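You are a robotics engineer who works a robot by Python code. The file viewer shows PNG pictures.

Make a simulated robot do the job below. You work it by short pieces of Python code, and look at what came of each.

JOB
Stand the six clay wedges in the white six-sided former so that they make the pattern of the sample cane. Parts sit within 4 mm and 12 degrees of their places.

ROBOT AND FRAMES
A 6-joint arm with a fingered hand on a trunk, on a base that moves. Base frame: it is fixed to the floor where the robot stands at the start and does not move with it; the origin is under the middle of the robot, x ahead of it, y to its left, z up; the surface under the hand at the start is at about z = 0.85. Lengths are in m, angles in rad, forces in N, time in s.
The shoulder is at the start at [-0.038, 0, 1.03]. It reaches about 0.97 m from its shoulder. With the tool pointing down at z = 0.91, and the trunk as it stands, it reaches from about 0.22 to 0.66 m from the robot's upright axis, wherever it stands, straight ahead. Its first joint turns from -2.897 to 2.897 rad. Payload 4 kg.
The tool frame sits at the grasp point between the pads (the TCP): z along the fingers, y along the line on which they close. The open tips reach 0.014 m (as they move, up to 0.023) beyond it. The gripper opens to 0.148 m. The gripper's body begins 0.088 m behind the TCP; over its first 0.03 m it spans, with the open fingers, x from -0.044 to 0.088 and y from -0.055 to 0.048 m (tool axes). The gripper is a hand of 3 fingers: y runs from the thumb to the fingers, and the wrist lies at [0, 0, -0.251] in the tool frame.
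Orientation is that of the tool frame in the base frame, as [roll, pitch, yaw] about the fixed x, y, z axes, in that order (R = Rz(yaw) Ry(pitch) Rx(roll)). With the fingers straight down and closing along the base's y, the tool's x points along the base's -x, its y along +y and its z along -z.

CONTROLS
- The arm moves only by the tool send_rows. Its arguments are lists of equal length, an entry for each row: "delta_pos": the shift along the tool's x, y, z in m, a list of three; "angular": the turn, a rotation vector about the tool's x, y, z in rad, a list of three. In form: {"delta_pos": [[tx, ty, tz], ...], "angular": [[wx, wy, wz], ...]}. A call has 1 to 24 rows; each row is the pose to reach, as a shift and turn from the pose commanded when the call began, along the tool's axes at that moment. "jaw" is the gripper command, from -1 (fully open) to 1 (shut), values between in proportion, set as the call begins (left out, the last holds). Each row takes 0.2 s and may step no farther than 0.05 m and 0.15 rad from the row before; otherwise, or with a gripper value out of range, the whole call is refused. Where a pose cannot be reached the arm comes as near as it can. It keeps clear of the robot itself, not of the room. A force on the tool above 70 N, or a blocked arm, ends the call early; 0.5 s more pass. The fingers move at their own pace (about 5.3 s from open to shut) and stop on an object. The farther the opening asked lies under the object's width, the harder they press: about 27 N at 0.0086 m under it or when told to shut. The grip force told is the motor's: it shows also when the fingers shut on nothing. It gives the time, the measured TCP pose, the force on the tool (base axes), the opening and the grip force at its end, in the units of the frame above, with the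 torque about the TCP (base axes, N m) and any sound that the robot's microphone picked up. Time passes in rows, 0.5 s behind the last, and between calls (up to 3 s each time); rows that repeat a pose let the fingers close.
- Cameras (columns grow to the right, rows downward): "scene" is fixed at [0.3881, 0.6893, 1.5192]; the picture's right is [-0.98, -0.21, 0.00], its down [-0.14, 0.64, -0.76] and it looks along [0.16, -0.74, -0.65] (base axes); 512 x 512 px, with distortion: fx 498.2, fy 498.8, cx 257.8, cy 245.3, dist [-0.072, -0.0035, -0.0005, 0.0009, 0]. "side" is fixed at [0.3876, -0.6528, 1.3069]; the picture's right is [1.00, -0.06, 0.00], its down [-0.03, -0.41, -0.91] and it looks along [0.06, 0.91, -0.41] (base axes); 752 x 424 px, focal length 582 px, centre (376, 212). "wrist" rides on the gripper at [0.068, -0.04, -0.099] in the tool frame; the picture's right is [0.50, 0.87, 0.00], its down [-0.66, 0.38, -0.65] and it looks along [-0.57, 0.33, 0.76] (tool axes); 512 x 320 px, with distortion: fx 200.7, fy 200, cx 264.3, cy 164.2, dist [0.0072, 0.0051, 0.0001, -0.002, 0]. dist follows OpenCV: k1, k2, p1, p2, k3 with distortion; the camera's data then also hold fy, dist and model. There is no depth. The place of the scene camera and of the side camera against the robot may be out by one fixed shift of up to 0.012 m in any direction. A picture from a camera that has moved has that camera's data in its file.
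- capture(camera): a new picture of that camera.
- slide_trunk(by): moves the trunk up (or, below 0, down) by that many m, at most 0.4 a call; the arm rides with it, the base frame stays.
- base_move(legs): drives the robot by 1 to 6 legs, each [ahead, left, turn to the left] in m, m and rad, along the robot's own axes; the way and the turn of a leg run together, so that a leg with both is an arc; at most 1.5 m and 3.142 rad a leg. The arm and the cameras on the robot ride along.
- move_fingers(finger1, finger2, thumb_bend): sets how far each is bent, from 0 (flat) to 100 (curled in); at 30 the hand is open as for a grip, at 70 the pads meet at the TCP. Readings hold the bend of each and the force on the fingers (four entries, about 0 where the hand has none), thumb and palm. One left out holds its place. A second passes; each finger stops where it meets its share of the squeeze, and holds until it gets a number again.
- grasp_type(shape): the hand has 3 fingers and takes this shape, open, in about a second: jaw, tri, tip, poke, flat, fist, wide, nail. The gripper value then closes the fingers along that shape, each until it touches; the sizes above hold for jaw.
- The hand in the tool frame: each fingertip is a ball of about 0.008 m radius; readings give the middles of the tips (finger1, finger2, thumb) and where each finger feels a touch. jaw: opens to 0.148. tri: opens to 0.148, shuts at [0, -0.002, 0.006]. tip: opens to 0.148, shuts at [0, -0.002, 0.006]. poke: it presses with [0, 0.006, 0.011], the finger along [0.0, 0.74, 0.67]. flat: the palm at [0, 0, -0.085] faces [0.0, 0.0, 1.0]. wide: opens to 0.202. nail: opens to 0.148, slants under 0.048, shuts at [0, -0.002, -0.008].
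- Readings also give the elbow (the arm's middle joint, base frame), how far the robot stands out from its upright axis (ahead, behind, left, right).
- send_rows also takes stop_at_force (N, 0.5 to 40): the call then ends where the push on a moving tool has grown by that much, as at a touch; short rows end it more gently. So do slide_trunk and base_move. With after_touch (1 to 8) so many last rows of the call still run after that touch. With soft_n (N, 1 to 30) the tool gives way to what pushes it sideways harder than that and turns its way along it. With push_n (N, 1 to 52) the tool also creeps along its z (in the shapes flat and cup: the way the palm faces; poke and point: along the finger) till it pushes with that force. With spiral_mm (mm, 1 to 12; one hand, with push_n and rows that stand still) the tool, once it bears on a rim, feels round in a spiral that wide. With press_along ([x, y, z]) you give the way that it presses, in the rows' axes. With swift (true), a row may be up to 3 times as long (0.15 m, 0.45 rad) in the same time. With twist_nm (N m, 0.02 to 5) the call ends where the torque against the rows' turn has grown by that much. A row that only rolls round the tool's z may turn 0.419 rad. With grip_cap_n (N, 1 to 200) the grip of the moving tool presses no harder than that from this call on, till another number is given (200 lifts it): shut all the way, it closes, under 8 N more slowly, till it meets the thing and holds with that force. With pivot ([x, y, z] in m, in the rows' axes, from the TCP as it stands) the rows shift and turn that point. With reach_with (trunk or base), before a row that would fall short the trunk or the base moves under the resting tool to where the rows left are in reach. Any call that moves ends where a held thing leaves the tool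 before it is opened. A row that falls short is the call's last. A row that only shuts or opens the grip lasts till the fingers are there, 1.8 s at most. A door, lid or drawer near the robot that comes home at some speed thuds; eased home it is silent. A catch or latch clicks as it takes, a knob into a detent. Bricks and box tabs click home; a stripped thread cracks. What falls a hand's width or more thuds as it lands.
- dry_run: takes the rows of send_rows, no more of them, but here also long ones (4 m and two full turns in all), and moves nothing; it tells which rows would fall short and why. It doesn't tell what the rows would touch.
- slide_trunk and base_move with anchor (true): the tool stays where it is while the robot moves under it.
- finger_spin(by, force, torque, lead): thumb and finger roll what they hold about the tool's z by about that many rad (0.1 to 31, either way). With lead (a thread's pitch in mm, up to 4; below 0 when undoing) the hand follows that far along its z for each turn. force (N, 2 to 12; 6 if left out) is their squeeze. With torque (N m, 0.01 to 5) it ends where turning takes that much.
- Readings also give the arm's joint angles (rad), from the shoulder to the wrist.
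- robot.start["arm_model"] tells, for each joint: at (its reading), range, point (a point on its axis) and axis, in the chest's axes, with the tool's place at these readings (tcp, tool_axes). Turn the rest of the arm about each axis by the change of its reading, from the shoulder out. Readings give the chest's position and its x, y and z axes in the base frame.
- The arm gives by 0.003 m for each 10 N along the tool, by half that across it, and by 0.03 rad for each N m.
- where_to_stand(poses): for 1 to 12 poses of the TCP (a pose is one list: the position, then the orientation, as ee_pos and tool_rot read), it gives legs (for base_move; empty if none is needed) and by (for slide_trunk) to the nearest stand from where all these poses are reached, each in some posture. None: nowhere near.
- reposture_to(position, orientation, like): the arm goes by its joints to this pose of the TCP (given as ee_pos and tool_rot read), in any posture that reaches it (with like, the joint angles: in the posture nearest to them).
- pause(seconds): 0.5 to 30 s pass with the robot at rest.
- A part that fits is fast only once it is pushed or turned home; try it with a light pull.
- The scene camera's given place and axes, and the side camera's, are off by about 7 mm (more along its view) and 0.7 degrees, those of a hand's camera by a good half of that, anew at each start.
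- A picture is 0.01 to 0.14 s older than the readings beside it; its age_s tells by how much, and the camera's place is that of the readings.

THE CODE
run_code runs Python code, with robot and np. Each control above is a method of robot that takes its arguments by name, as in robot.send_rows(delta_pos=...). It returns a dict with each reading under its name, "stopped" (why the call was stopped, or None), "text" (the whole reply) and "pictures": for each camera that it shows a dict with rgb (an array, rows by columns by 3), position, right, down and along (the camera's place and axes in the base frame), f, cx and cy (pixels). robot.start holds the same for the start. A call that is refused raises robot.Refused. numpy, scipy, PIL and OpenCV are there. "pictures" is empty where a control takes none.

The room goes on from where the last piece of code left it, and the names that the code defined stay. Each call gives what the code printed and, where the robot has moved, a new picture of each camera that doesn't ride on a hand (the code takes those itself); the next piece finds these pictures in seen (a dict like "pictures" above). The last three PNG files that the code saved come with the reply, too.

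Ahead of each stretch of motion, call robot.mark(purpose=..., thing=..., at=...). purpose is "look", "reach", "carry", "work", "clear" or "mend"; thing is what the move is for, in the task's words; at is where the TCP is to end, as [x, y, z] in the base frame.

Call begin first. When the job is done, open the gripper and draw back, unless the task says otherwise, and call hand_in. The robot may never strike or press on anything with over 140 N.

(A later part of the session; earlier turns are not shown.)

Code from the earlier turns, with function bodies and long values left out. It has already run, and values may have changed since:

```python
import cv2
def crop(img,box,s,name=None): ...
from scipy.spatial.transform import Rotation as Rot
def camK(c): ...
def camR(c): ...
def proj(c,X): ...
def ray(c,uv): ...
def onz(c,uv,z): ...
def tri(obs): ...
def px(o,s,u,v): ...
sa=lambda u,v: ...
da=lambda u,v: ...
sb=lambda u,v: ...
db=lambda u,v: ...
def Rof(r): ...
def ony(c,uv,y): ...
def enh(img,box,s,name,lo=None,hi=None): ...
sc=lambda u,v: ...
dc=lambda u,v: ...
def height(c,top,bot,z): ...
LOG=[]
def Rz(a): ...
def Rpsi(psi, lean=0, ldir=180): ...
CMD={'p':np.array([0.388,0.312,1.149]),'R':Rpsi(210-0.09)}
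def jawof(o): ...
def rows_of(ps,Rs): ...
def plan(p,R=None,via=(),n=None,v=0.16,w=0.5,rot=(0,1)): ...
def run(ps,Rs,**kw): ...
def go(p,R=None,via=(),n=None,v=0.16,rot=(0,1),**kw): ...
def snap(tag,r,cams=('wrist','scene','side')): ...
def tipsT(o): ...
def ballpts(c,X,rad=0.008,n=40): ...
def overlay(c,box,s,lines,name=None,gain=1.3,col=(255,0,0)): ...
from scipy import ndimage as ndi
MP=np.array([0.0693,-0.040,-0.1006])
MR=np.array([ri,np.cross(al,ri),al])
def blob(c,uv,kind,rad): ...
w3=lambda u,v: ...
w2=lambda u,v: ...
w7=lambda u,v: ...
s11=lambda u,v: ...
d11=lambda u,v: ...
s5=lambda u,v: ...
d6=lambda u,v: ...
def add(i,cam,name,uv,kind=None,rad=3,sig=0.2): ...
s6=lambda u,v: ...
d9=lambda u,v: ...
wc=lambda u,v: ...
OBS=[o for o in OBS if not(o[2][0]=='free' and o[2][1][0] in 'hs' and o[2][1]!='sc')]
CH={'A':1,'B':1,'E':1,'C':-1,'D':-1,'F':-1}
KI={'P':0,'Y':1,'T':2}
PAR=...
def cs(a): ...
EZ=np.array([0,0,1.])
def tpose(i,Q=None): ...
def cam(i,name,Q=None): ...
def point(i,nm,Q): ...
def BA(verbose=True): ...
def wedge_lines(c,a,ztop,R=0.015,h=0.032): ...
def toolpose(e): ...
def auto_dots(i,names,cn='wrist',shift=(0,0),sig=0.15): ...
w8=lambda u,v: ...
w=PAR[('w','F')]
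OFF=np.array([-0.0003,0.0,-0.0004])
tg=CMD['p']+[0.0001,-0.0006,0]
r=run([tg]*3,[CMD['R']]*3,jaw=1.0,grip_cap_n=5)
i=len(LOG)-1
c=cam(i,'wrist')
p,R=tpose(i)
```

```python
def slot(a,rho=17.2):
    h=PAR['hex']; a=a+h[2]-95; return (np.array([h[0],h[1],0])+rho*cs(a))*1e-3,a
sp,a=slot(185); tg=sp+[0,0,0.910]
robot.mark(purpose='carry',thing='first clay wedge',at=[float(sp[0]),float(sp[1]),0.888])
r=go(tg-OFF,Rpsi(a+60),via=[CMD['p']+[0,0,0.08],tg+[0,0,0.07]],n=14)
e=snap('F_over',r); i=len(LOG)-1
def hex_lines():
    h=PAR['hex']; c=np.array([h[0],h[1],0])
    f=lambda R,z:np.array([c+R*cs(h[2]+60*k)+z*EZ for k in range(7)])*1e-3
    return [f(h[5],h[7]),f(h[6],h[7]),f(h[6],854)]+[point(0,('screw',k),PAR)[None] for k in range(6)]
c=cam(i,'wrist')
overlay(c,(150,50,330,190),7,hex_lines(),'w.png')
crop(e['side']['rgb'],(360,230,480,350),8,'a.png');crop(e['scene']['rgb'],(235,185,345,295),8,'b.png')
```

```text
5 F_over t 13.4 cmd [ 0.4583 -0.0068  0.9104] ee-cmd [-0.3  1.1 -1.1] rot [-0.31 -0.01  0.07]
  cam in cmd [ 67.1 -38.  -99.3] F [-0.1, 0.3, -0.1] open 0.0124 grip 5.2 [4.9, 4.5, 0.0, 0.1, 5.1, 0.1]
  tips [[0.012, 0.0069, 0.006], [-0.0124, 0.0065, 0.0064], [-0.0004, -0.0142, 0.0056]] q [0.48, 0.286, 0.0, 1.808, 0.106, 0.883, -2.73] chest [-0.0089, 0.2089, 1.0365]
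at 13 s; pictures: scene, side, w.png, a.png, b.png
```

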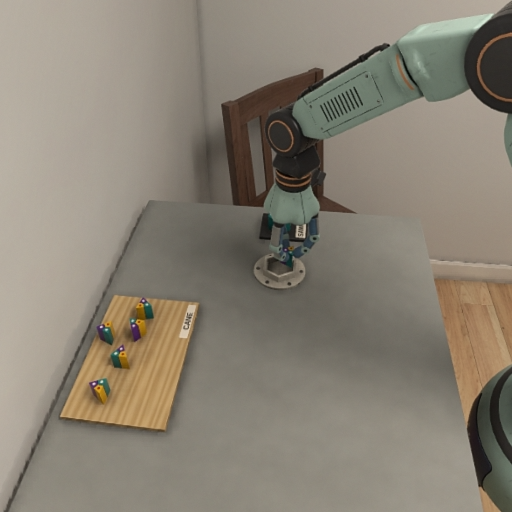

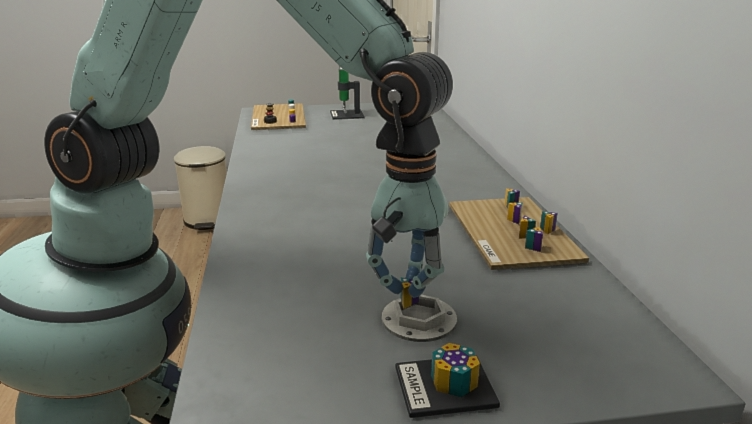

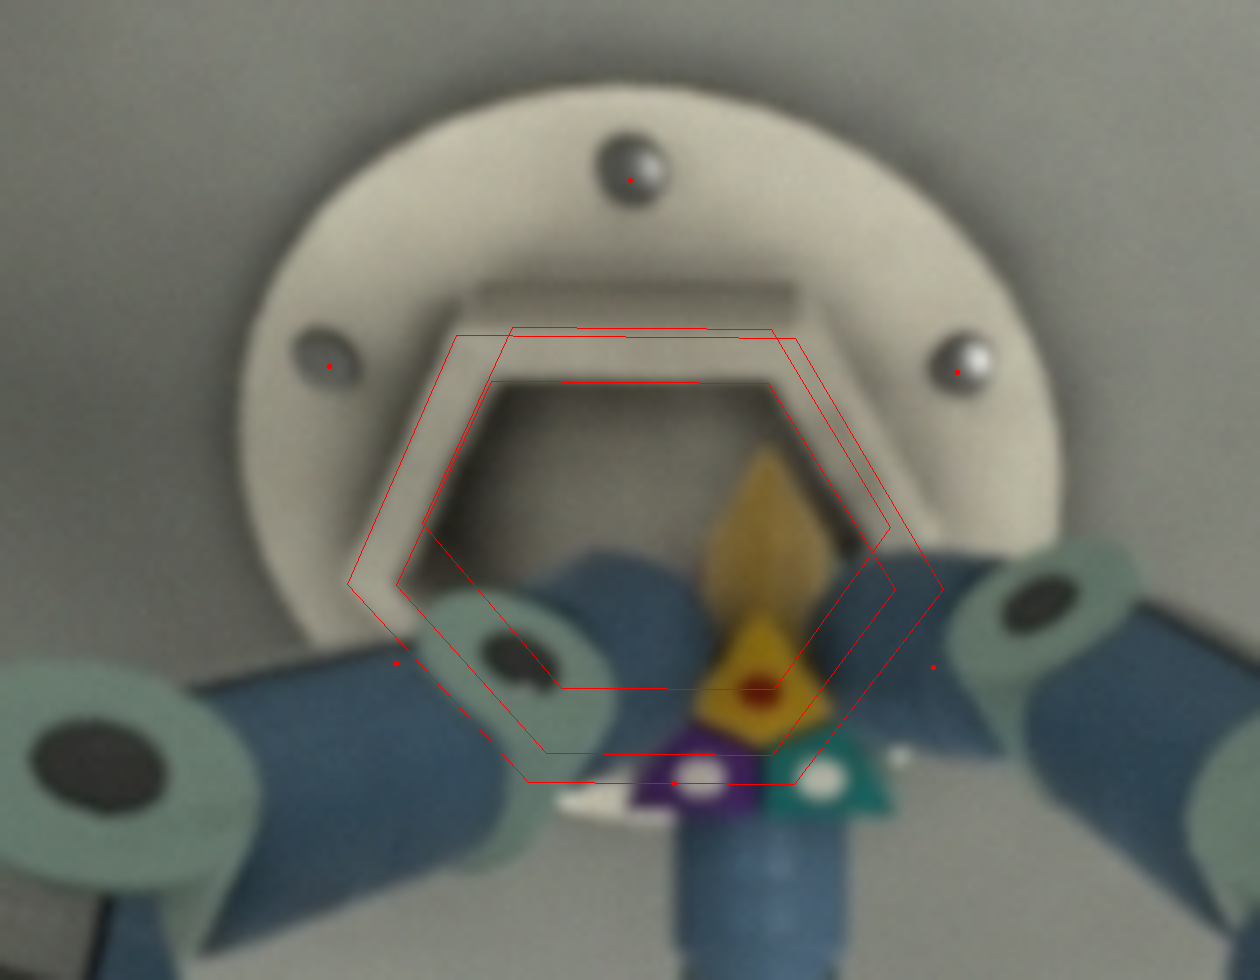

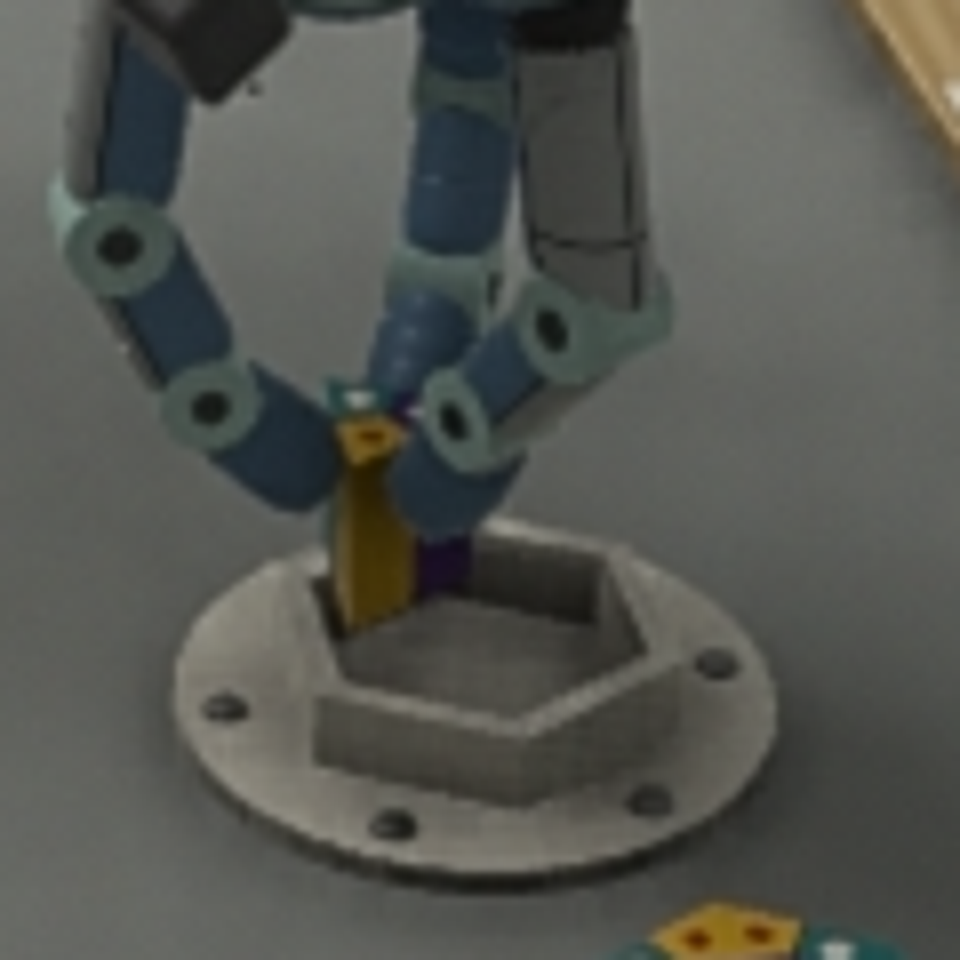

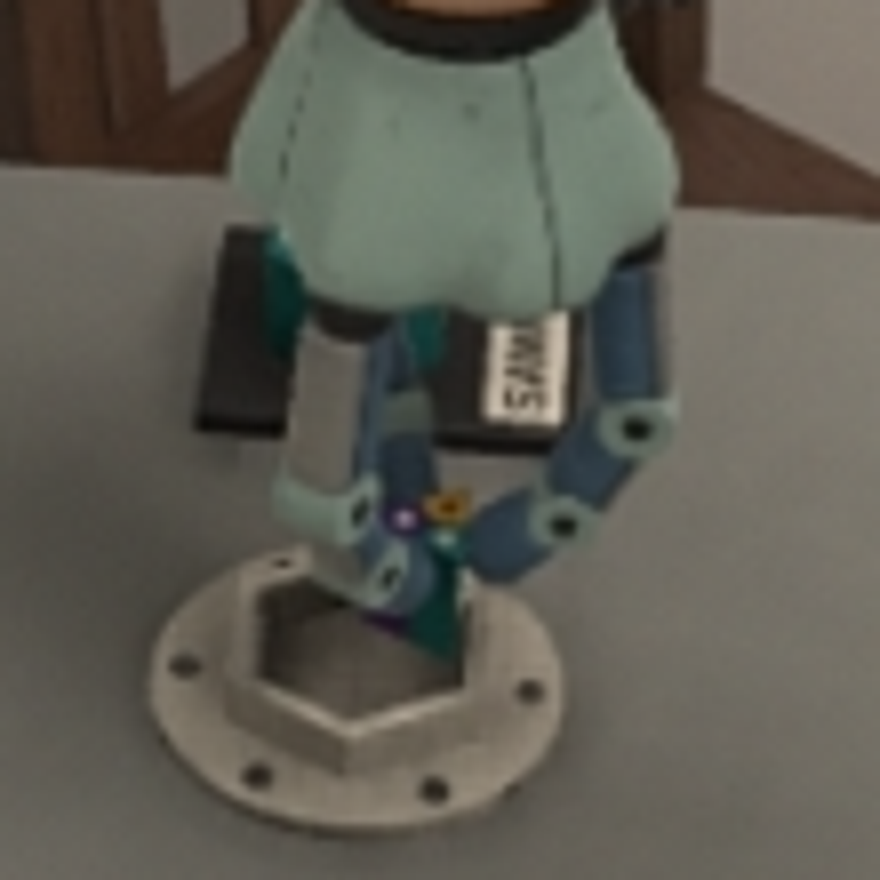

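```python
_pt1=point
HELD={}  # name -> colour that faces the camera
def held_frame(i,n,Q):
    p,R=tpose(i,Q); d=Q[('held',n)]
    return p+R@(d[:3]*1e-3), R@cv2.Rodrigues(np.radians(d[3:]))[0]
def point(i,nm,Q):
    t=nm[0]; h=Q['hex']; g=Q['geo']
    if t=='disc': return (np.array([h[0],h[1],Q['disc'][1]])+Q['disc'][0]*cs(nm[1]))*1e-3
    if t=='rim': return (np.array([h[0],h[1],h[7]])+h[6]*((1-nm[2])*cs(h[2]+60*nm[1])+nm[2]*cs(h[2]+60*nm[1]+60)))*1e-3
    if t in('hdot','hcor'):
        n=nm[1]; p,R=held_frame(i,n,Q); a=-30-120*CH[n[0]]*(KI[nm[2]]-KI[HELD[n]])
        return p+R@(g[1]*cs(a)-0.2*EZ if t=='hdot' else g[2]*cs(a)+nm[3]*g[3]*EZ)*1e-3
    return _pt1(i,nm,Q)
PAR['disc']=np.array([50.,854])
def add_edge(i,cn,nm,nm2,sign,L=3.0,sig=0.4):
    # edge through point nm, running toward nm2; sign: +1 if brighter on the side away from the former's centre
    c=cam(i,cn); a,b=proj(c,[point(i,nm,PAR),point(i,nm2,PAR)]); t=(b-a)/np.linalg.norm(b-a); nn=np.array([-t[1],t[0]])
    X0=point(i,nm,PAR); cc=np.r_[PAR['hex'][:2]*1e-3,X0[2]]
    if nn@(proj(c,X0+(X0-cc)*0.02)[0]-a)<0: nn=-nn
    G=LOG[i][cn]['rgb'].astype(float).mean(2); s=np.arange(-L-2,L+2.01,0.1)
    Z=np.mean([ndi.map_coordinates(G,[a[1]+s*nn[1]+k*t[1],a[0]+s*nn[0]+k*t[0]],order=1) for k in (-1.5,-.5,.5,1.5)],0)
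    g=ndi.gaussian_filter1d(Z,6,order=1)*sign; g[np.abs(s)>L]=-1e9; j=np.argmax(g)
    if abs(s[j])<L-0.15 and g[j]>0.4: OBS.append((i,cn,nm,a+s[j]*nn,sig,nn))
def add_disc(i,angs,cn='wrist',L=3.0):
    for a in angs: add_edge(i,cn,('disc',a),('disc',a+1),-1,L)
def add_rim(i,k,ts,cn='wrist',L=3.0):
    for t in ts: add_edge(i,cn,('rim',k,t),('rim',k,t+.02),1,L)
def BA(verbose=True,show=()):
    for i in {o[0] for o in OBS}: PAR.setdefault(('t',i),np.zeros(6))
    keys=list(PAR); ix=np.cumsum([0]+[len(PAR[k]) for k in keys])
    class Tr(dict):
        def __getitem__(s,k): s.used.add(k); return dict.__getitem__(s,k)
        def get(s,k,d=None): s.used.add(k); return dict.get(s,k,d)
    un=lambda x:{k:x[ix[j]:ix[j+1]] for j,k in enumerate(keys)}
    grp={}
    for o in OBS: grp.setdefault(o[:2]+(o[2][0] if o[2][0] not in('dot','cor') else o[2][1],),[]).append(o)
    def fg(Q,key):
        i,cn=key[:2]; os=grp[key]
        d=proj(cam(i,cn,Q),[point(i,o[2],Q) for o in os])-np.array([o[3] for o in os])
        for j,o in enumerate(os):
            if len(o)>5: d[j]=[d[j]@o[5],0]
        return (d/np.array([o[4] for o in os])[:,None]).ravel()
    mu=[];sg=[]
    for k in keys:
        n=len(PAR[k])
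        if k in('scene','side'): m,s=np.zeros(6),[12,12,12,.7,.7,.7]
        elif k=='wrist': m,s=np.zeros(6),[3,3,3,.4,.4,.4]
        elif isinstance(k,tuple) and k[0]=='t': m,s=np.zeros(6),[.5,.5,.5,.09,.09,.09]
        elif isinstance(k,tuple) and k[0]=='held': m,s=HPRI[k[1]],[1,1,.7,1.5,1.5,4]
        else: m,s=PAR[k],[200]*n
        mu+=list(m); sg+=list(s)
    mu=np.array(mu);sg=np.array(sg,float)
    x=np.concatenate([PAR[k] for k in keys]).astype(float)
    for it in range(4):
        Q=un(x); rs=[];Js=[]
        for key in grp:
            T=Tr(Q); T.used=set(); r_=fg(T,key); J=np.zeros((len(r_),len(x)))
            for k in T.used:
                if k in Q:
                    kk=keys.index(k)
                    for j in range(ix[kk],ix[kk+1]): x[j]+=1e-3; J[:,j]=(fg(Q,key)-r_)/1e-3; x[j]-=1e-3
            rs.append(r_);Js.append(J)
        r0=np.concatenate(rs+[(x-mu)/sg]); J=np.vstack(Js+[np.diag(1/sg)]); dx=np.zeros(len(x))
        for _ in range(8):
            w=1/np.sqrt(1+((r0+J@dx)/2)**2) if (it or _) else np.ones(len(r0)); Hs=J.T@(J*w[:,None]); dx=-np.linalg.solve(Hs,J.T@(w*r0))
        x=x+dx
        if np.abs(dx).max()<0.3: break
    sd=un(np.sqrt(np.diag(np.linalg.inv(Hs)))); PAR.update(un(x.copy()))
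    for k in keys:
        if verbose or k in show: print(k,PAR[k].round(2),'+-',sd[k].round(2))
    al=[]
    for key in grp:
        d=fg(PAR,key).reshape(-1,2); al+=list(d.ravel())
        for o,dd in zip(grp[key],d):
            if np.abs(dd).max()>3: print('  out',o[:3],(dd*o[4]).round(2))
    print('chi',np.sqrt(np.mean(np.square(al))).round(2))
HPRI={}
def hold(i,n,front,prior):
    HELD[n]=front; HPRI.setdefault(n,np.array(prior,float)); PAR.setdefault(('held',n),np.array(prior,float)); c=cam(i,'wrist')
    for k in 'PYT': add(i,'wrist',('hdot',n,k),proj(c,point(i,('hdot',n,k),PAR))[0],'r' if k=='Y' else 'w',5.5,0.15)
def report_held(i,n,a):
    p,R=held_frame(i,n,PAR); b=p+R[:,2]*0.032; h=PAR['hex']; a=a+h[2]-95
    pp=point(i,('hdot',n,'P'),PAR)-p
    for nm,q in (('top',p),('bot',b)):
        d=q*1e3-[h[0],h[1],0]; print(nm,(q*1e3).round(1),'rho %.2f tang %.2f'%(d@cs(a),d@cs(a+90)))
    da_=(np.degrees(np.arctan2(pp[1],pp[0]))-a)%360-180
    print('yaw err %.2f'%da_,'tool-cmd',((tpose(i)[0]-LOG[i]['cp'])*1e3).round(2)); return p,b,da_
hold(5,'F','Y',[0,0,1.5,0,0,0])
wq=lambda u,v:px((150,50),7,u,v); dq=lambda u,v:px((360,230),8,u,v); sq=lambda u,v:px((235,185),8,u,v)
for k,uv in {4:(633,170),5:(327,358),3:(963,363)}.items(): add(5,'wrist',('screw',k),wq(*uv),sig=0.3)
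add(5,'wrist',('hcor','F','Y',1),wq(767,440),sig=0.5)
add(5,'side',('hcor','F','Y',1),dq(353,632),sig=0.5); add(5,'side',('hcor','F','P',1),dq(472,583),sig=0.5); add(5,'scene',('hcor','F','T',1),sq(455,664),sig=0.5)
add(5,'side',('hdot','F','Y'),dq(371,437),sig=0.25);add(5,'side',('hdot','F','T'),dq(359,400),sig=0.25);add(5,'scene',('hdot','F','Y'),sq(450,505),sig=0.25);add(5,'scene',('hdot','F','P'),sq(405,518),sig=0.25)
add_disc(5,range(165,360,12)); add_rim(5,2,[.15,.3,.45,.6,.75,.9]); add_rim(5,3,[.15,.3,.45,.6,.75,.9]); add_rim(5,1,[.45,.6,.75,.9])
BA(); report_held(5,'F',185)
c=cam(5,'wrist'); overlay(c,(150,50,330,190),7,hex_lines()+[np.array([point(5,('disc',a),PAR) for a in range(0,361,5)])],'w.png')
```

```text
scene [-8.18  4.15 -1.07 -0.19 -0.85 -0.46] +- [0.83 0.88 1.02 0.07 0.07 0.06]
side [-9.35 -0.99 -4.13 -0.02  0.08 -0.04] +- [1.29 1.18 1.43 0.09 0.08 0.06]
wrist [ 3.7   1.92  0.42  0.31 -0.03  0.35] +- [0.18 0.3  0.4  0.07 0.09 0.08]
geo [892.08   6.55  14.81  31.69] +- [0.48 0.02 0.08 0.21]
hex [474.75  -5.83  95.21  41.84 854.97  35.07  28.92 868.61] +- [0.42 0.47 0.15 0.11 0.53 0.29 0.14 0.54]
capw [8.9  8.23 8.81 7.99] +- [0.18 0.17 0.34 0.34]
('cap', 40) [ 54.43 -41.06  43.38  -8.83  56.26 -41.76  37.65 -12.94] +- [0.15 0.41 0.17 0.45 0.27 0.47 0.28 0.52]
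('cap', 148) [ 66.53 -46.94  77.99 -15.    66.23 -46.86  79.   -14.73] +- [0.11 0.38 0.13 0.38 0.29 0.49 0.36 0.64]
('w', 'A') [683.49 163.45 -65.82] +- [0.39 0.44 0.4 ]
('w', 'B') [681.55 206.89  89.78] +- [0.38 0.41 0.27]
('w', 'C') [726.32 225.38  11.92] +- [0.43 0.43 0.38]
('w', 'D') [682.36 267.97 -85.21] +- [0.39 0.4  1.05]
('w', 'E') [690.72 330.34   1.14] +- [0.41 0.41 0.55]
('w', 'F') [610.55 305.54 -16.11] +- [0.33 0.36 0.34]
('free', 'b1') [759.32 126.68 859.99] +- [0.7  0.83 0.8 ]
('free', 'b2') [601.83 114.4  860.08] +- [0.61 0.83 0.76]
('free', 'sc') [ 497.22 -139.05  889.66] +- [0.65 0.7  0.72]
('t', 0) [ 0.2  -0.21  0.28 -0.03  0.01 -0.01] +- [0.34 0.38 0.36 0.07 0.06 0.07]
('t', 1) [-0.3   0.02 -0.01 -0.01 -0.02 -0.02] +- [0.34 0.38 0.34 0.09 0.07 0.08]
('t', 2) [ 0.23 -0.25 -0.07 -0.01  0.03 -0.02] +- [0.32 0.31 0.3  0.07 0.07 0.06]
('t', 3) [-0.5   0.05  0.24  0.02 -0.04 -0.03] +- [0.32 0.31 0.32 0.07 0.07 0.07]
disc [ 49.9  855.22] +- [0.15 0.64]
('held', 'F') [ 0.1  -0.5   1.16  0.11 -0.19  0.34] +- [0.27 0.23 0.44 0.58 0.56 0.55]
('t', 5) [ 0.36  0.41 -0.44  0.04 -0.02  0.01] +- [0.39 0.41 0.4  0.09 0.08 0.09]
chi 0.55
top [458.8  -6.  907.9] rho 15.92 tang -1.31
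bot [458.9  -6.  875.9] rho 15.80 tang -1.22
yaw err -0.24 tool-cmd [ 0.27  1.35 -1.3 ]
at 13 s; pictures: w.png
```

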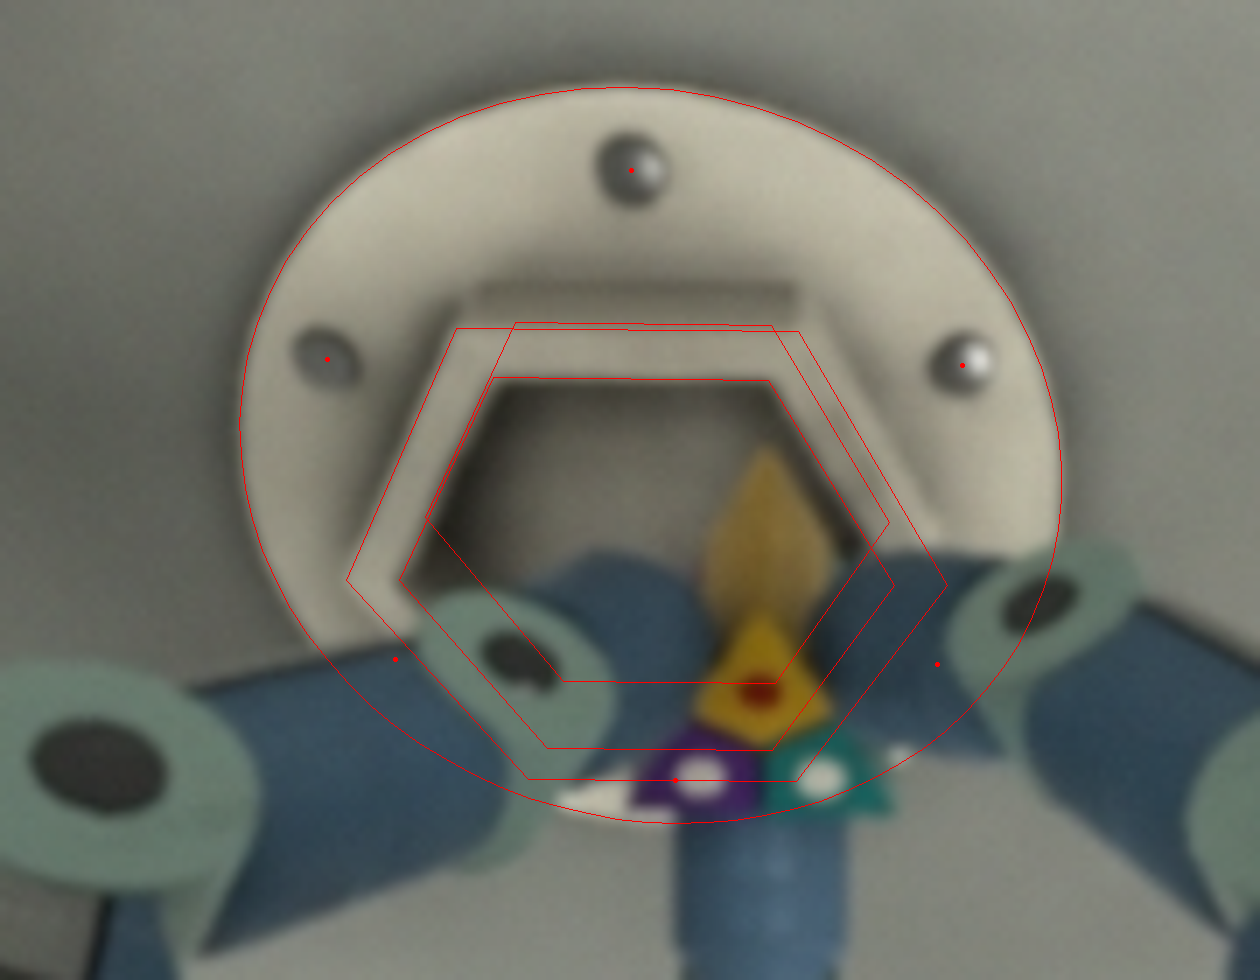

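```python
def imshift(a,b,box):
    A=cv2.GaussianBlur(a['rgb'].astype(np.float32).mean(2),(0,0),1)[box[1]:box[3],box[0]:box[2]]; B=cv2.GaussianBlur(b['rgb'].astype(np.float32).mean(2),(0,0),1)[box[1]:box[3],box[0]:box[2]]
    Wm=np.eye(2,3,dtype=np.float32); cc,Wm=cv2.findTransformECC(A,B,Wm,cv2.MOTION_TRANSLATION); return Wm[:,2].round(2)
q=robot.capture(camera='wrist'); c2=q['pictures']['wrist']; print(q['text'],c2['position'],LOG[5]['wrist']['position'],imshift(LOG[5]['wrist'],c2,(180,55,305,110)))
```

```text
taken [ 0.4254 -0.0766  1.0097] [ 0.4254 -0.0766  1.0097] [0.01 0.01]
at 13 s; pictures: none, as the robot has not moved
```

```python
a=185.2; d=(0.6*cs(a)+0.9*cs(a+90))*1e-3; tg=CMD['p']+d+[0,0,-0.0185]
r=go(tg,via=[CMD['p']+d+[0,0,-0.002]],n=5,stop_at_force=3)
e=snap('F_low',r); i=len(LOG)-1
hold(i,'F','Y',[0,0,1.5,0,0,0])
c=cam(i,'wrist'); overlay(c,(140,50,330,200),7,hex_lines()+[point(i,('disc',a),PAR)[None] for a in range(0,360,10)],'w.png')
```

```text
6 F_low t 14.8 cmd [ 0.4578 -0.0078  0.8919] ee-cmd [-0.8 -0.4 -1.1] rot [-0.31 -0.01  0.07]
  cam in cmd [ 68.9 -38.8 -99.5] F [0.2, 0.4, -1.1] open 0.0125 grip 5.2 [4.7, 4.6, 0.1, 0.1, 5.2, 0.0]
  tips [[0.012, 0.0069, 0.006], [-0.0125, 0.0071, 0.0057], [-0.0004, -0.0142, 0.0056]] q [0.482, 0.311, 0.0, 1.829, 0.112, 0.838, -2.737] chest [-0.0088, 0.2089, 1.0366]
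at 15 s; pictures: scene, side, w.png
```

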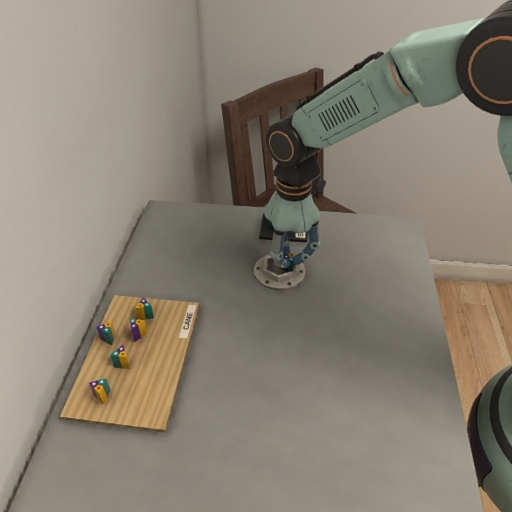

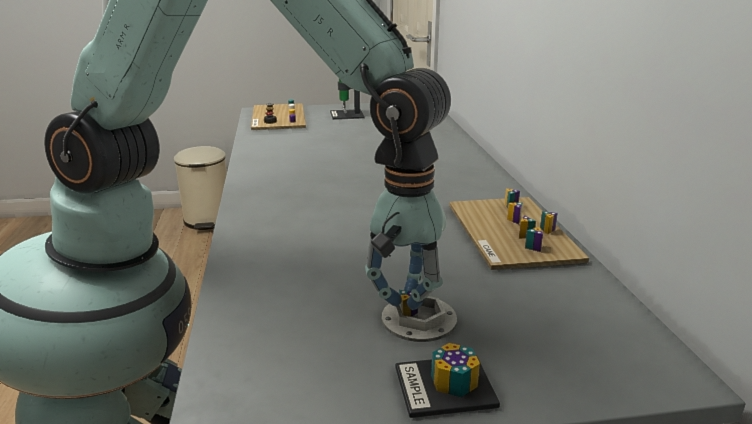

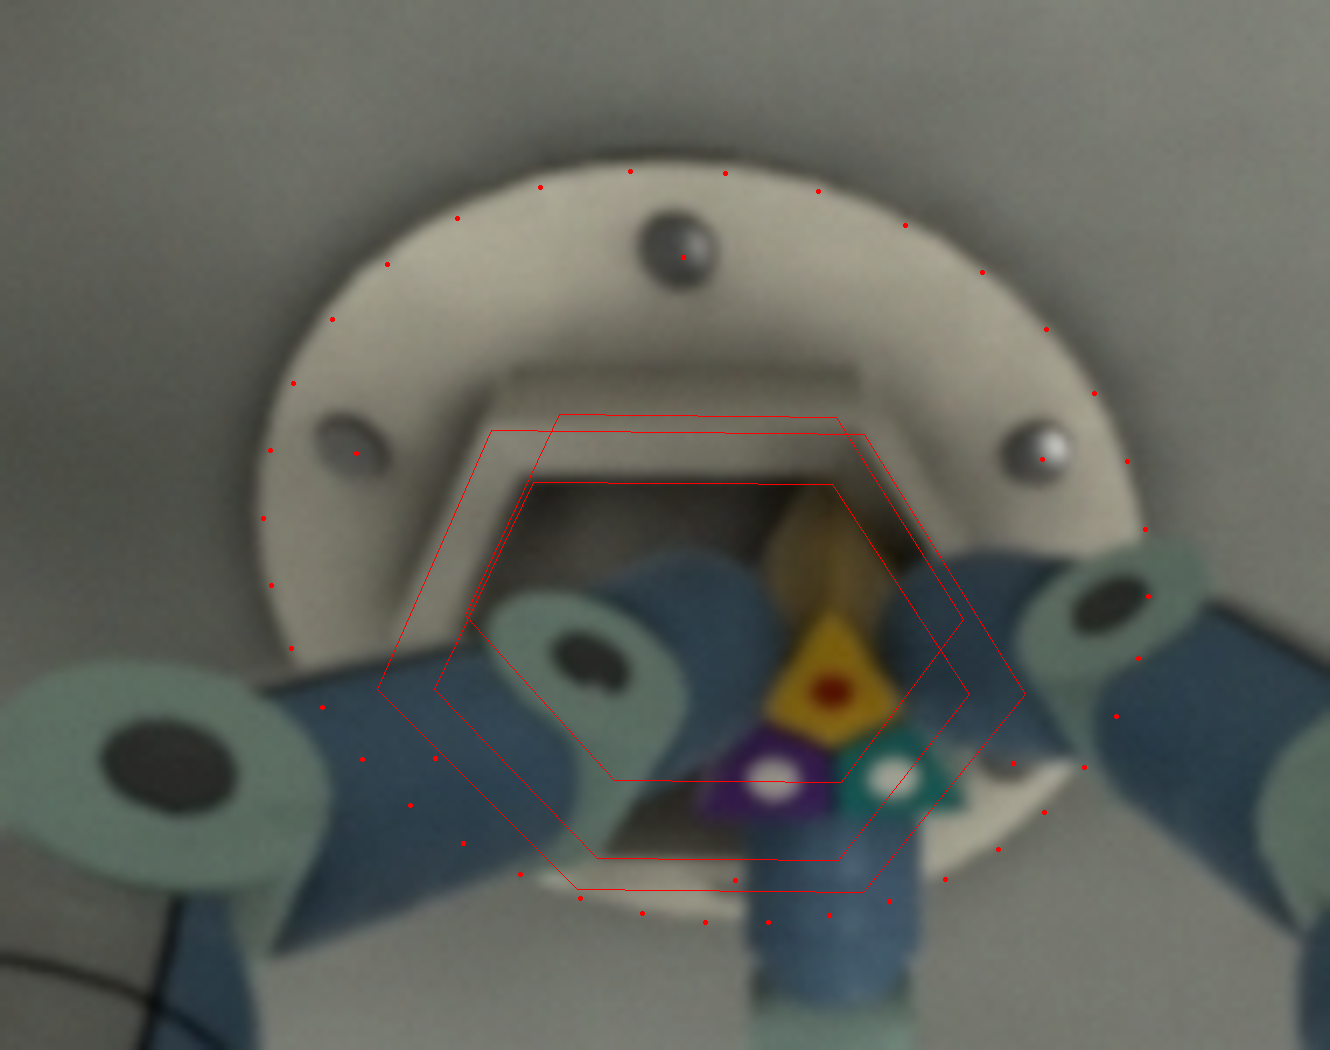

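```python
wr=lambda u,v:px((140,50),7,u,v)
for k,uv in {4:(678,249),5:(352,447),3:(1037,452)}.items(): add(6,'wrist',('screw',k),wr(*uv),sig=0.3)
add_disc(6,list(range(178,335,12))+[48,56,64,108,118]); add_rim(6,2,[.15,.3,.45,.6,.75,.9]); add_rim(6,3,[.15,.3,.45]); add_rim(6,1,[.8,.9]); add_rim(6,5,[.2,.35,.5])
BA(False,show=['hex','wrist','disc',('held','F'),('t',5),('t',6)]); report_held(5,'F',185); report_held(6,'F',185)
```

```text
wrist [ 3.72  1.95  0.42  0.29 -0.02  0.36] +- [0.18 0.29 0.4  0.07 0.09 0.07]
hex [474.88  -6.17  95.24  41.85 854.77  35.09  29.15 868.69] +- [0.35 0.39 0.13 0.11 0.5  0.29 0.11 0.5 ]
disc [ 49.85 854.9 ] +- [0.13 0.53]
('held', 'F') [ 0.3  -0.47  0.96 -0.12 -0.77 -0.  ] +- [0.26 0.23 0.43 0.53 0.52 0.43]
('t', 5) [ 0.55  0.11 -0.74  0.04  0.    0.  ] +- [0.32 0.32 0.35 0.09 0.08 0.08]
('t', 6) [-0.17  0.51  0.16 -0.01 -0.    0.  ] +- [0.32 0.33 0.35 0.09 0.09 0.08]
chi 0.56
top [458.8  -6.4 907.8] rho 16.04 tang -1.28
bot [459.1  -6.1 875.8] rho 15.71 tang -1.47
yaw err 0.04 tool-cmd [ 0.47  1.05 -1.6 ]
top [457.2  -7.7 890.3] rho 17.77 tang -0.05
bot [457.5  -7.6 858.3] rho 17.43 tang -0.20
yaw err 0.04 tool-cmd [-0.62  0.62 -0.65]
at 15 s; pictures: none, as the robot has not moved
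```

```python
tg=CMD['p']-0.0003*cs(185)+[0,0,-0.0038]
r=go(tg,n=3,stop_at_force=3)
e=snap('F_set',r)
robot.mark(purpose='clear',thing='first clay wedge',at=[float(x) for x in CMD['p']])
r=run([CMD['p']],[CMD['R']],jaw=jawof(0.022))
e=snap('F_rel',r); i=len(LOG)-1
c=cam(i,'wrist'); overlay(c,(140,50,330,200),7,hex_lines()+wedge_lines(slot(185)[0],5.2,0.8865)[:1],'w.png',gain=1.6)
crop(e['side']['rgb'],(360,230,480,350),8,'a.png')
```

```text
7 F_set t 15.8 cmd [ 0.4581 -0.0078  0.8881] ee-cmd [ 0.3  0.2 -0.7] rot [-0.31 -0.01  0.07]
  cam in cmd [ 67.9 -40.  -99.8] F [0.0, 0.4, 0.0] open 0.0125 grip 5.3 [5.1, 4.4, 0.1, 0.1, 5.0, 0.0]
  tips [[0.012, 0.0069, 0.006], [-0.0125, 0.0071, 0.0057], [-0.0004, -0.0142, 0.0056]] q [0.48, 0.321, 0.0, 1.824, 0.11, 0.831, -2.735] chest [-0.0089, 0.2089, 1.0365]
8 F_rel t 16.8 cmd [ 0.4581 -0.0078  0.8881] ee-cmd [ 0.3  0.1 -0.8] rot [-0.31 -0.01  0.07]
  cam in cmd [ 67.9 -40.1 -99.8] F [0.1, 0.7, -0.1] open 0.0205 grip 0.0 [0.0, 0.0, 0.1, 0.0, 0.1, 0.1]
  tips [[0.0162, 0.0092, 0.0053], [-0.0154, 0.0086, 0.0056], [-0.0001, -0.0183, 0.0058]] q [0.48, 0.321, 0.0, 1.824, 0.11, 0.831, -2.735] chest [-0.0089, 0.2089, 1.0365]
at 17 s; pictures: scene, side, w.png, a.png
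```

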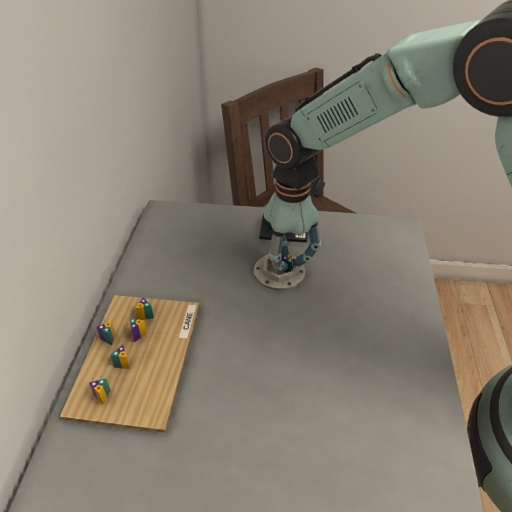

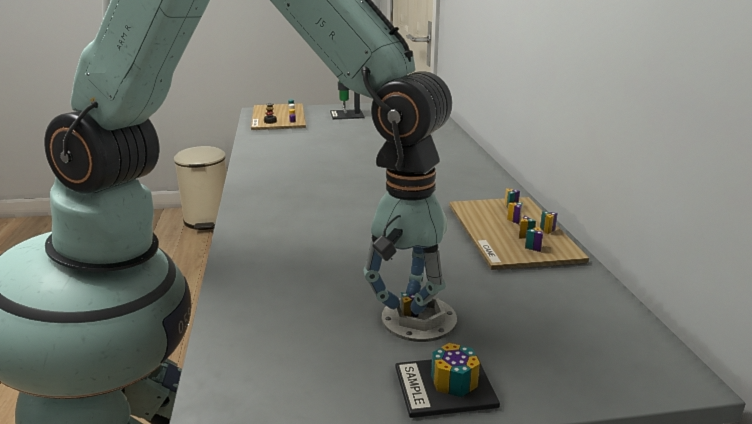

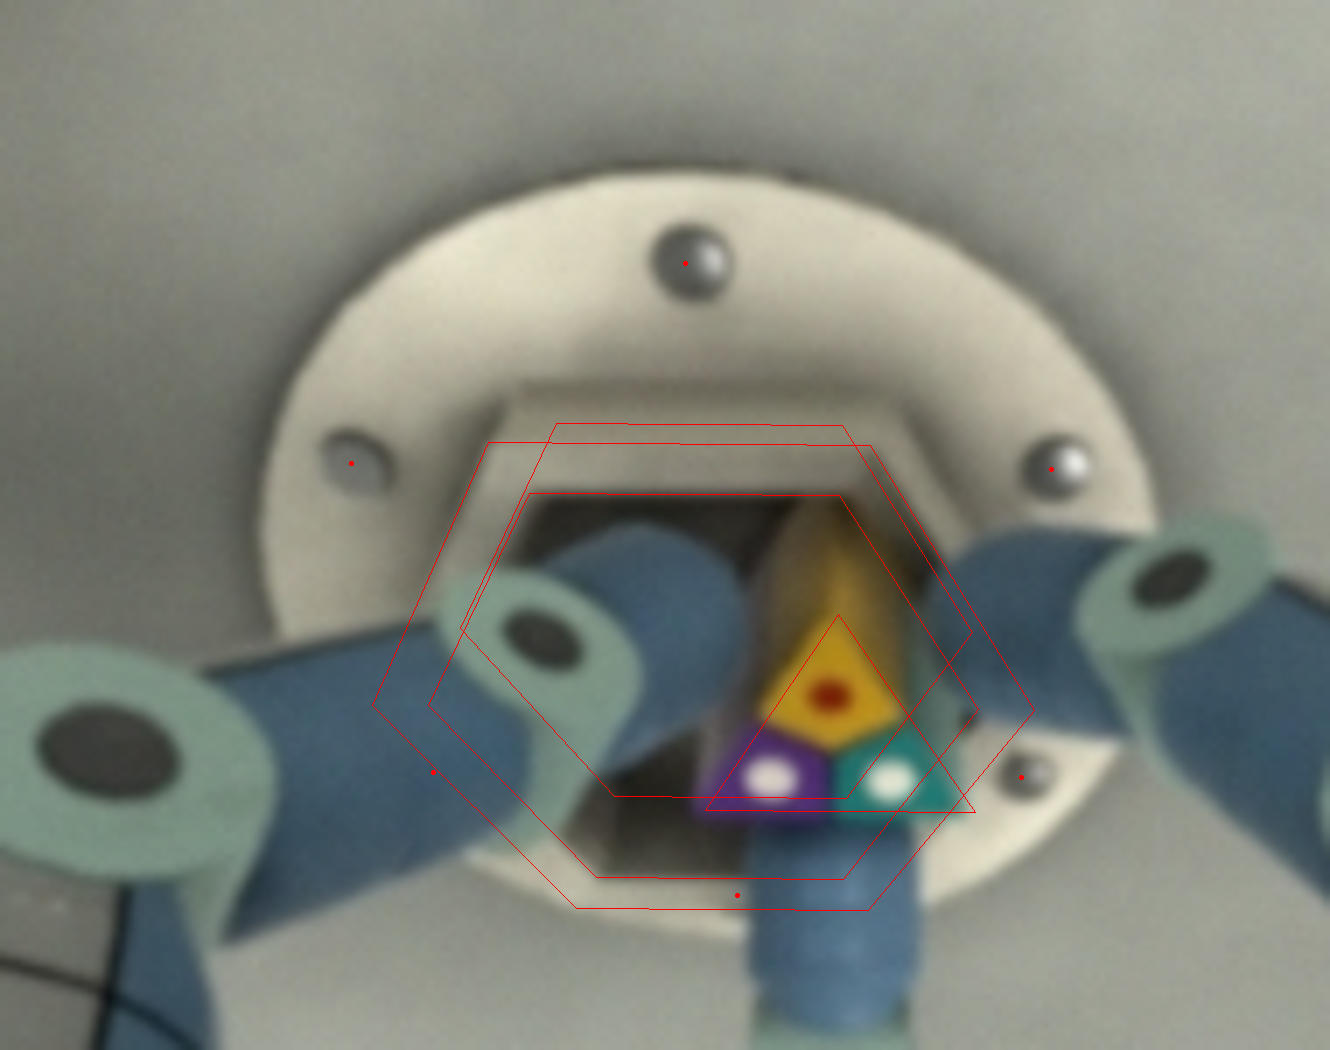

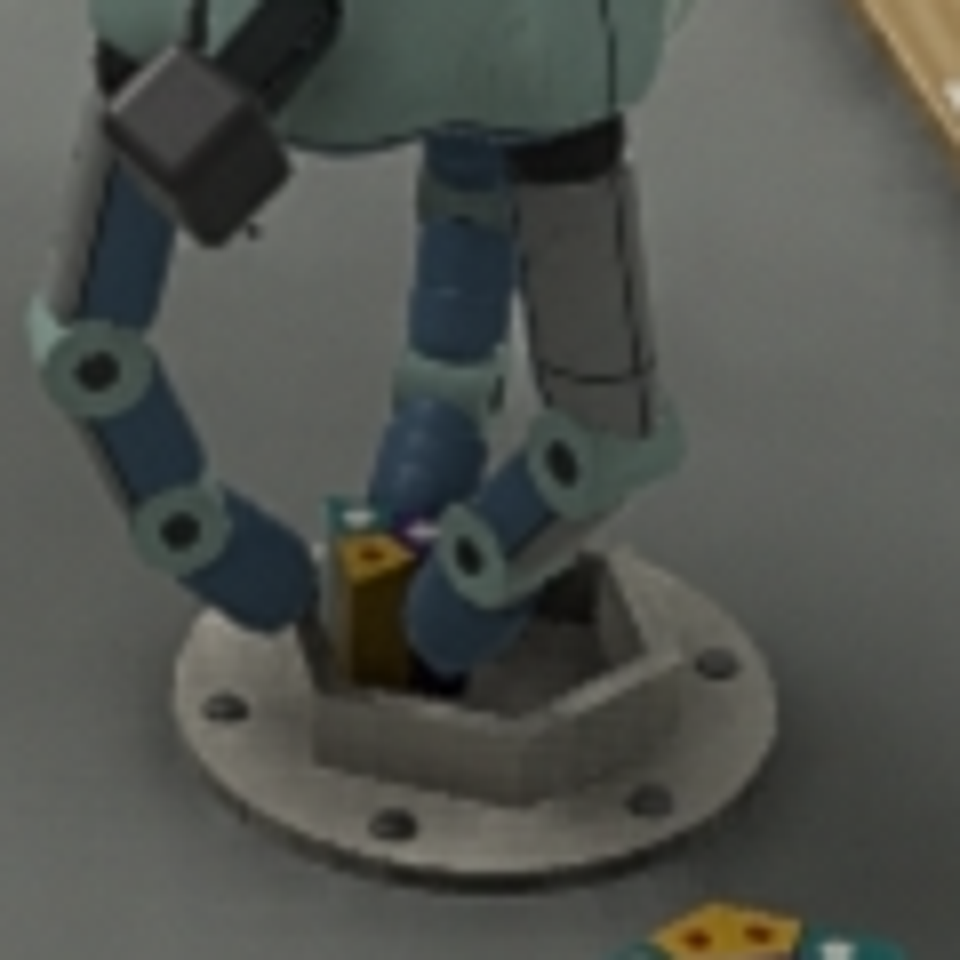

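```python
PAR['zin']=np.array([886.7]); PAR[('w','F2')]=np.r_[slot(185,16)[0][:2]*1e3,5.]
for k,uv in {4:(693,262),5:(358,463),3:(1057,468),2:(1028,777)}.items(): add(8,'wrist',('screw',k),wr(*uv),sig=0.3)
add_disc(8,list(range(180,328,12))+[40,48,56,64,108,118,128]); add_rim(8,2,[.15,.3,.45,.6,.75]); add_rim(8,3,[.15,.3]); add_rim(8,5,[.2,.35,.5])
auto_dots(8,['F2P','F2Y','F2T'],shift=(0,1))
add(8,'side',('dot','F2','Y'),dq(371,554),sig=0.25);add(8,'side',('dot','F2','T'),dq(359,517),sig=0.25);add(8,'side',('dot','F2','P'),dq(421,530),sig=0.3)
add_disc(7,list(range(180,328,12))+[48,56,64,108,118]); add_rim(7,2,[.15,.3,.45,.6,.75]); add_rim(7,3,[.15,.3]); add_rim(7,5,[.2,.35,.5])
hold(7,'Fb','Y',PAR[('held','F')])
BA(False,show=['hex','wrist','disc','zin',('held','F'),('held','Fb'),('t',7),('t',8),('w','F2')]); report_held(6,'F',185); report_held(7,'Fb',185)
def rep(n,a):
    h=PAR['hex']; a=a+h[2]-95; w=PAR[('w',n)]; d=np.r_[w[:2]-h[:2],0]; print(n,'rho %.2f tang %.2f yaw %.1f'%(d@cs(a),d@cs(a+90),(w[2]-a)%360-180))
rep('F2',185); print((tpose(8)[0]-LOG[8]['cp'])*1e3)
```

```text
moved 8 wrist ('dot', 'F2', 'P') [ 0.3  -1.79]
moved 8 wrist ('dot', 'F2', 'Y') [ 0.37 -1.77]
moved 8 wrist ('dot', 'F2', 'T') [ 0.25 -1.65]
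wrist [ 3.73  1.96  0.42  0.29 -0.01  0.33] +- [0.17 0.28 0.38 0.06 0.09 0.07]
hex [474.63  -6.11  95.23  41.86 854.76  35.09  29.26 868.75] +- [0.28 0.33 0.12 0.1  0.46 0.29 0.09 0.45]
disc [ 49.86 854.87] +- [0.12 0.47]
('held', 'F') [ 0.32 -0.49  0.95 -0.14 -0.8   0.02] +- [0.25 0.22 0.42 0.53 0.52 0.43]
zin [886.67] +- [0.59]
('w', 'F2') [458.83  -8.17   4.59] +- [0.32 0.47 0.54]
('held', 'Fb') [ 0.12 -0.33  0.99 -0.61 -1.06 -0.1 ] +- [0.43 0.27 0.56 1.   0.97 0.61]
('t', 7) [ 0.27 -0.04  0.01 -0.01  0.   -0.  ] +- [0.26 0.25 0.3  0.08 0.09 0.09]
('t', 8) [ 0.33 -0.06 -0.01 -0.01 -0.02 -0.  ] +- [0.25 0.25 0.28 0.08 0.08 0.08]
chi 0.52
top [456.9  -7.7 890.3] rho 17.77 tang 0.00
bot [457.3  -7.5 858.3] rho 17.42 tang -0.18
yaw err 0.03 tool-cmd [-0.87  0.66 -0.62]
top [458.6  -8.  886.5] rho 16.09 tang 0.41
bot [458.9  -7.5 854.5] rho 15.76 tang -0.08
yaw err 0.10 tool-cmd [ 0.47  0.13 -0.63]
F2 rho 15.92 tang 0.61 yaw -0.6
[ 0.55649088  0.06384334 -0.67031926]
at 17 s; pictures: none, as the robot has not moved
```

```python
OFF=np.array([-0.0002,0.0002,-0.0005])
def fl(p): return [float(x) for x in p]
def lift_clear(thing,dz=0.035):
    robot.mark(purpose='clear',thing=thing,at=fl(CMD['p']+[0,0,dz]))
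    r=go(CMD['p']+[0,0,dz],n=3); return snap('clear',r)
def reach(n,psi,thing,z=0.8935,lean=0,ldir=180,o=0.028,nn=16,dry=False):
    w=PAR[('w',n)]; psi=psi+((w[2]-psi+60)%120-60); R=Rpsi(psi,lean,ldir)
    tg=np.array([w[0]*1e-3,w[1]*1e-3,z-0.006])-R[:,2]*0.006-OFF
    ps,Rs=plan(tg,R,via=[CMD['p']+(tg-CMD['p'])*[.3,.3,0]+[0,0,0.05],tg+[-0.004,0,0.09],tg+[0,0,0.07],tg+[0,0,0.04]],n=nn,rot=(0,0.8))
    t=robot.dry_run(**rows_of(ps,Rs))['text']
    if dry or not t.startswith('every row'):
        print(t); print(((np.array(ps)-tg)*1e3).round(1)); return
    robot.mark(purpose='reach',thing=thing,at=fl(tg))
    r=run(ps,Rs,jaw=jawof(o)); return snap(n+'_down',r)
e=lift_clear('first clay wedge')
reach('D',275,'second clay wedge',dry=True)
i=len(LOG)-1; w=PAR[('w','F2')]
overlay(cam(i,'wrist'),(140,30,330,180),7,hex_lines()+wedge_lines(w[:2]*1e-3,w[2],0.8867),'w.png',gain=1.4)
```

```text
9 clear t 17.8 cmd [ 0.4581 -0.0078  0.9231] ee-cmd [-0.3 -1.1 -1.1] rot [-0.41 -0.08  0.07]
  cam in cmd [  69.7  -39.7 -100.6] F [0.5, 0.9, -0.4] open 0.0211 grip 0.0 [0.0, 0.0, 0.1, 0.1, 0.0, 0.1]
  tips [[0.0158, 0.0103, 0.0063], [-0.0154, 0.0086, 0.0056], [-0.0005, -0.0197, 0.0056]] q [0.49, 0.267, 0.0, 1.794, 0.105, 0.915, -2.735] chest [-0.009, 0.2089, 1.0365]
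every row is in reach
fingertips at the last pose, as now bent (base frame): [[0.666, 0.257, 0.888], [0.681, 0.285, 0.888], [0.699, 0.259, 0.888]]
[[-222.  -272.4   30.9]
 [-214.6 -263.2   35.7]
 [-201.9 -247.5   42.6]
 [-183.8 -225.1   50.5]
 [-162.9 -199.1   57.8]
 [-141.7 -172.9   63.5]
 [-120.5 -146.6   68. ]
 [ -99.1 -120.2   71.2]
 [ -77.7  -93.7   72.9]
 [ -56.1  -67.2   72.9]
 [ -34.6  -40.9   70. ]
 [ -13.8  -15.8   60.5]
 [  -1.7   -1.8   38.2]
 [  -0.1   -0.1   17.1]
 [  -0.    -0.     4.3]
 [   0.     0.     0. ]]
at 18 s; pictures: scene, side, w.png
```

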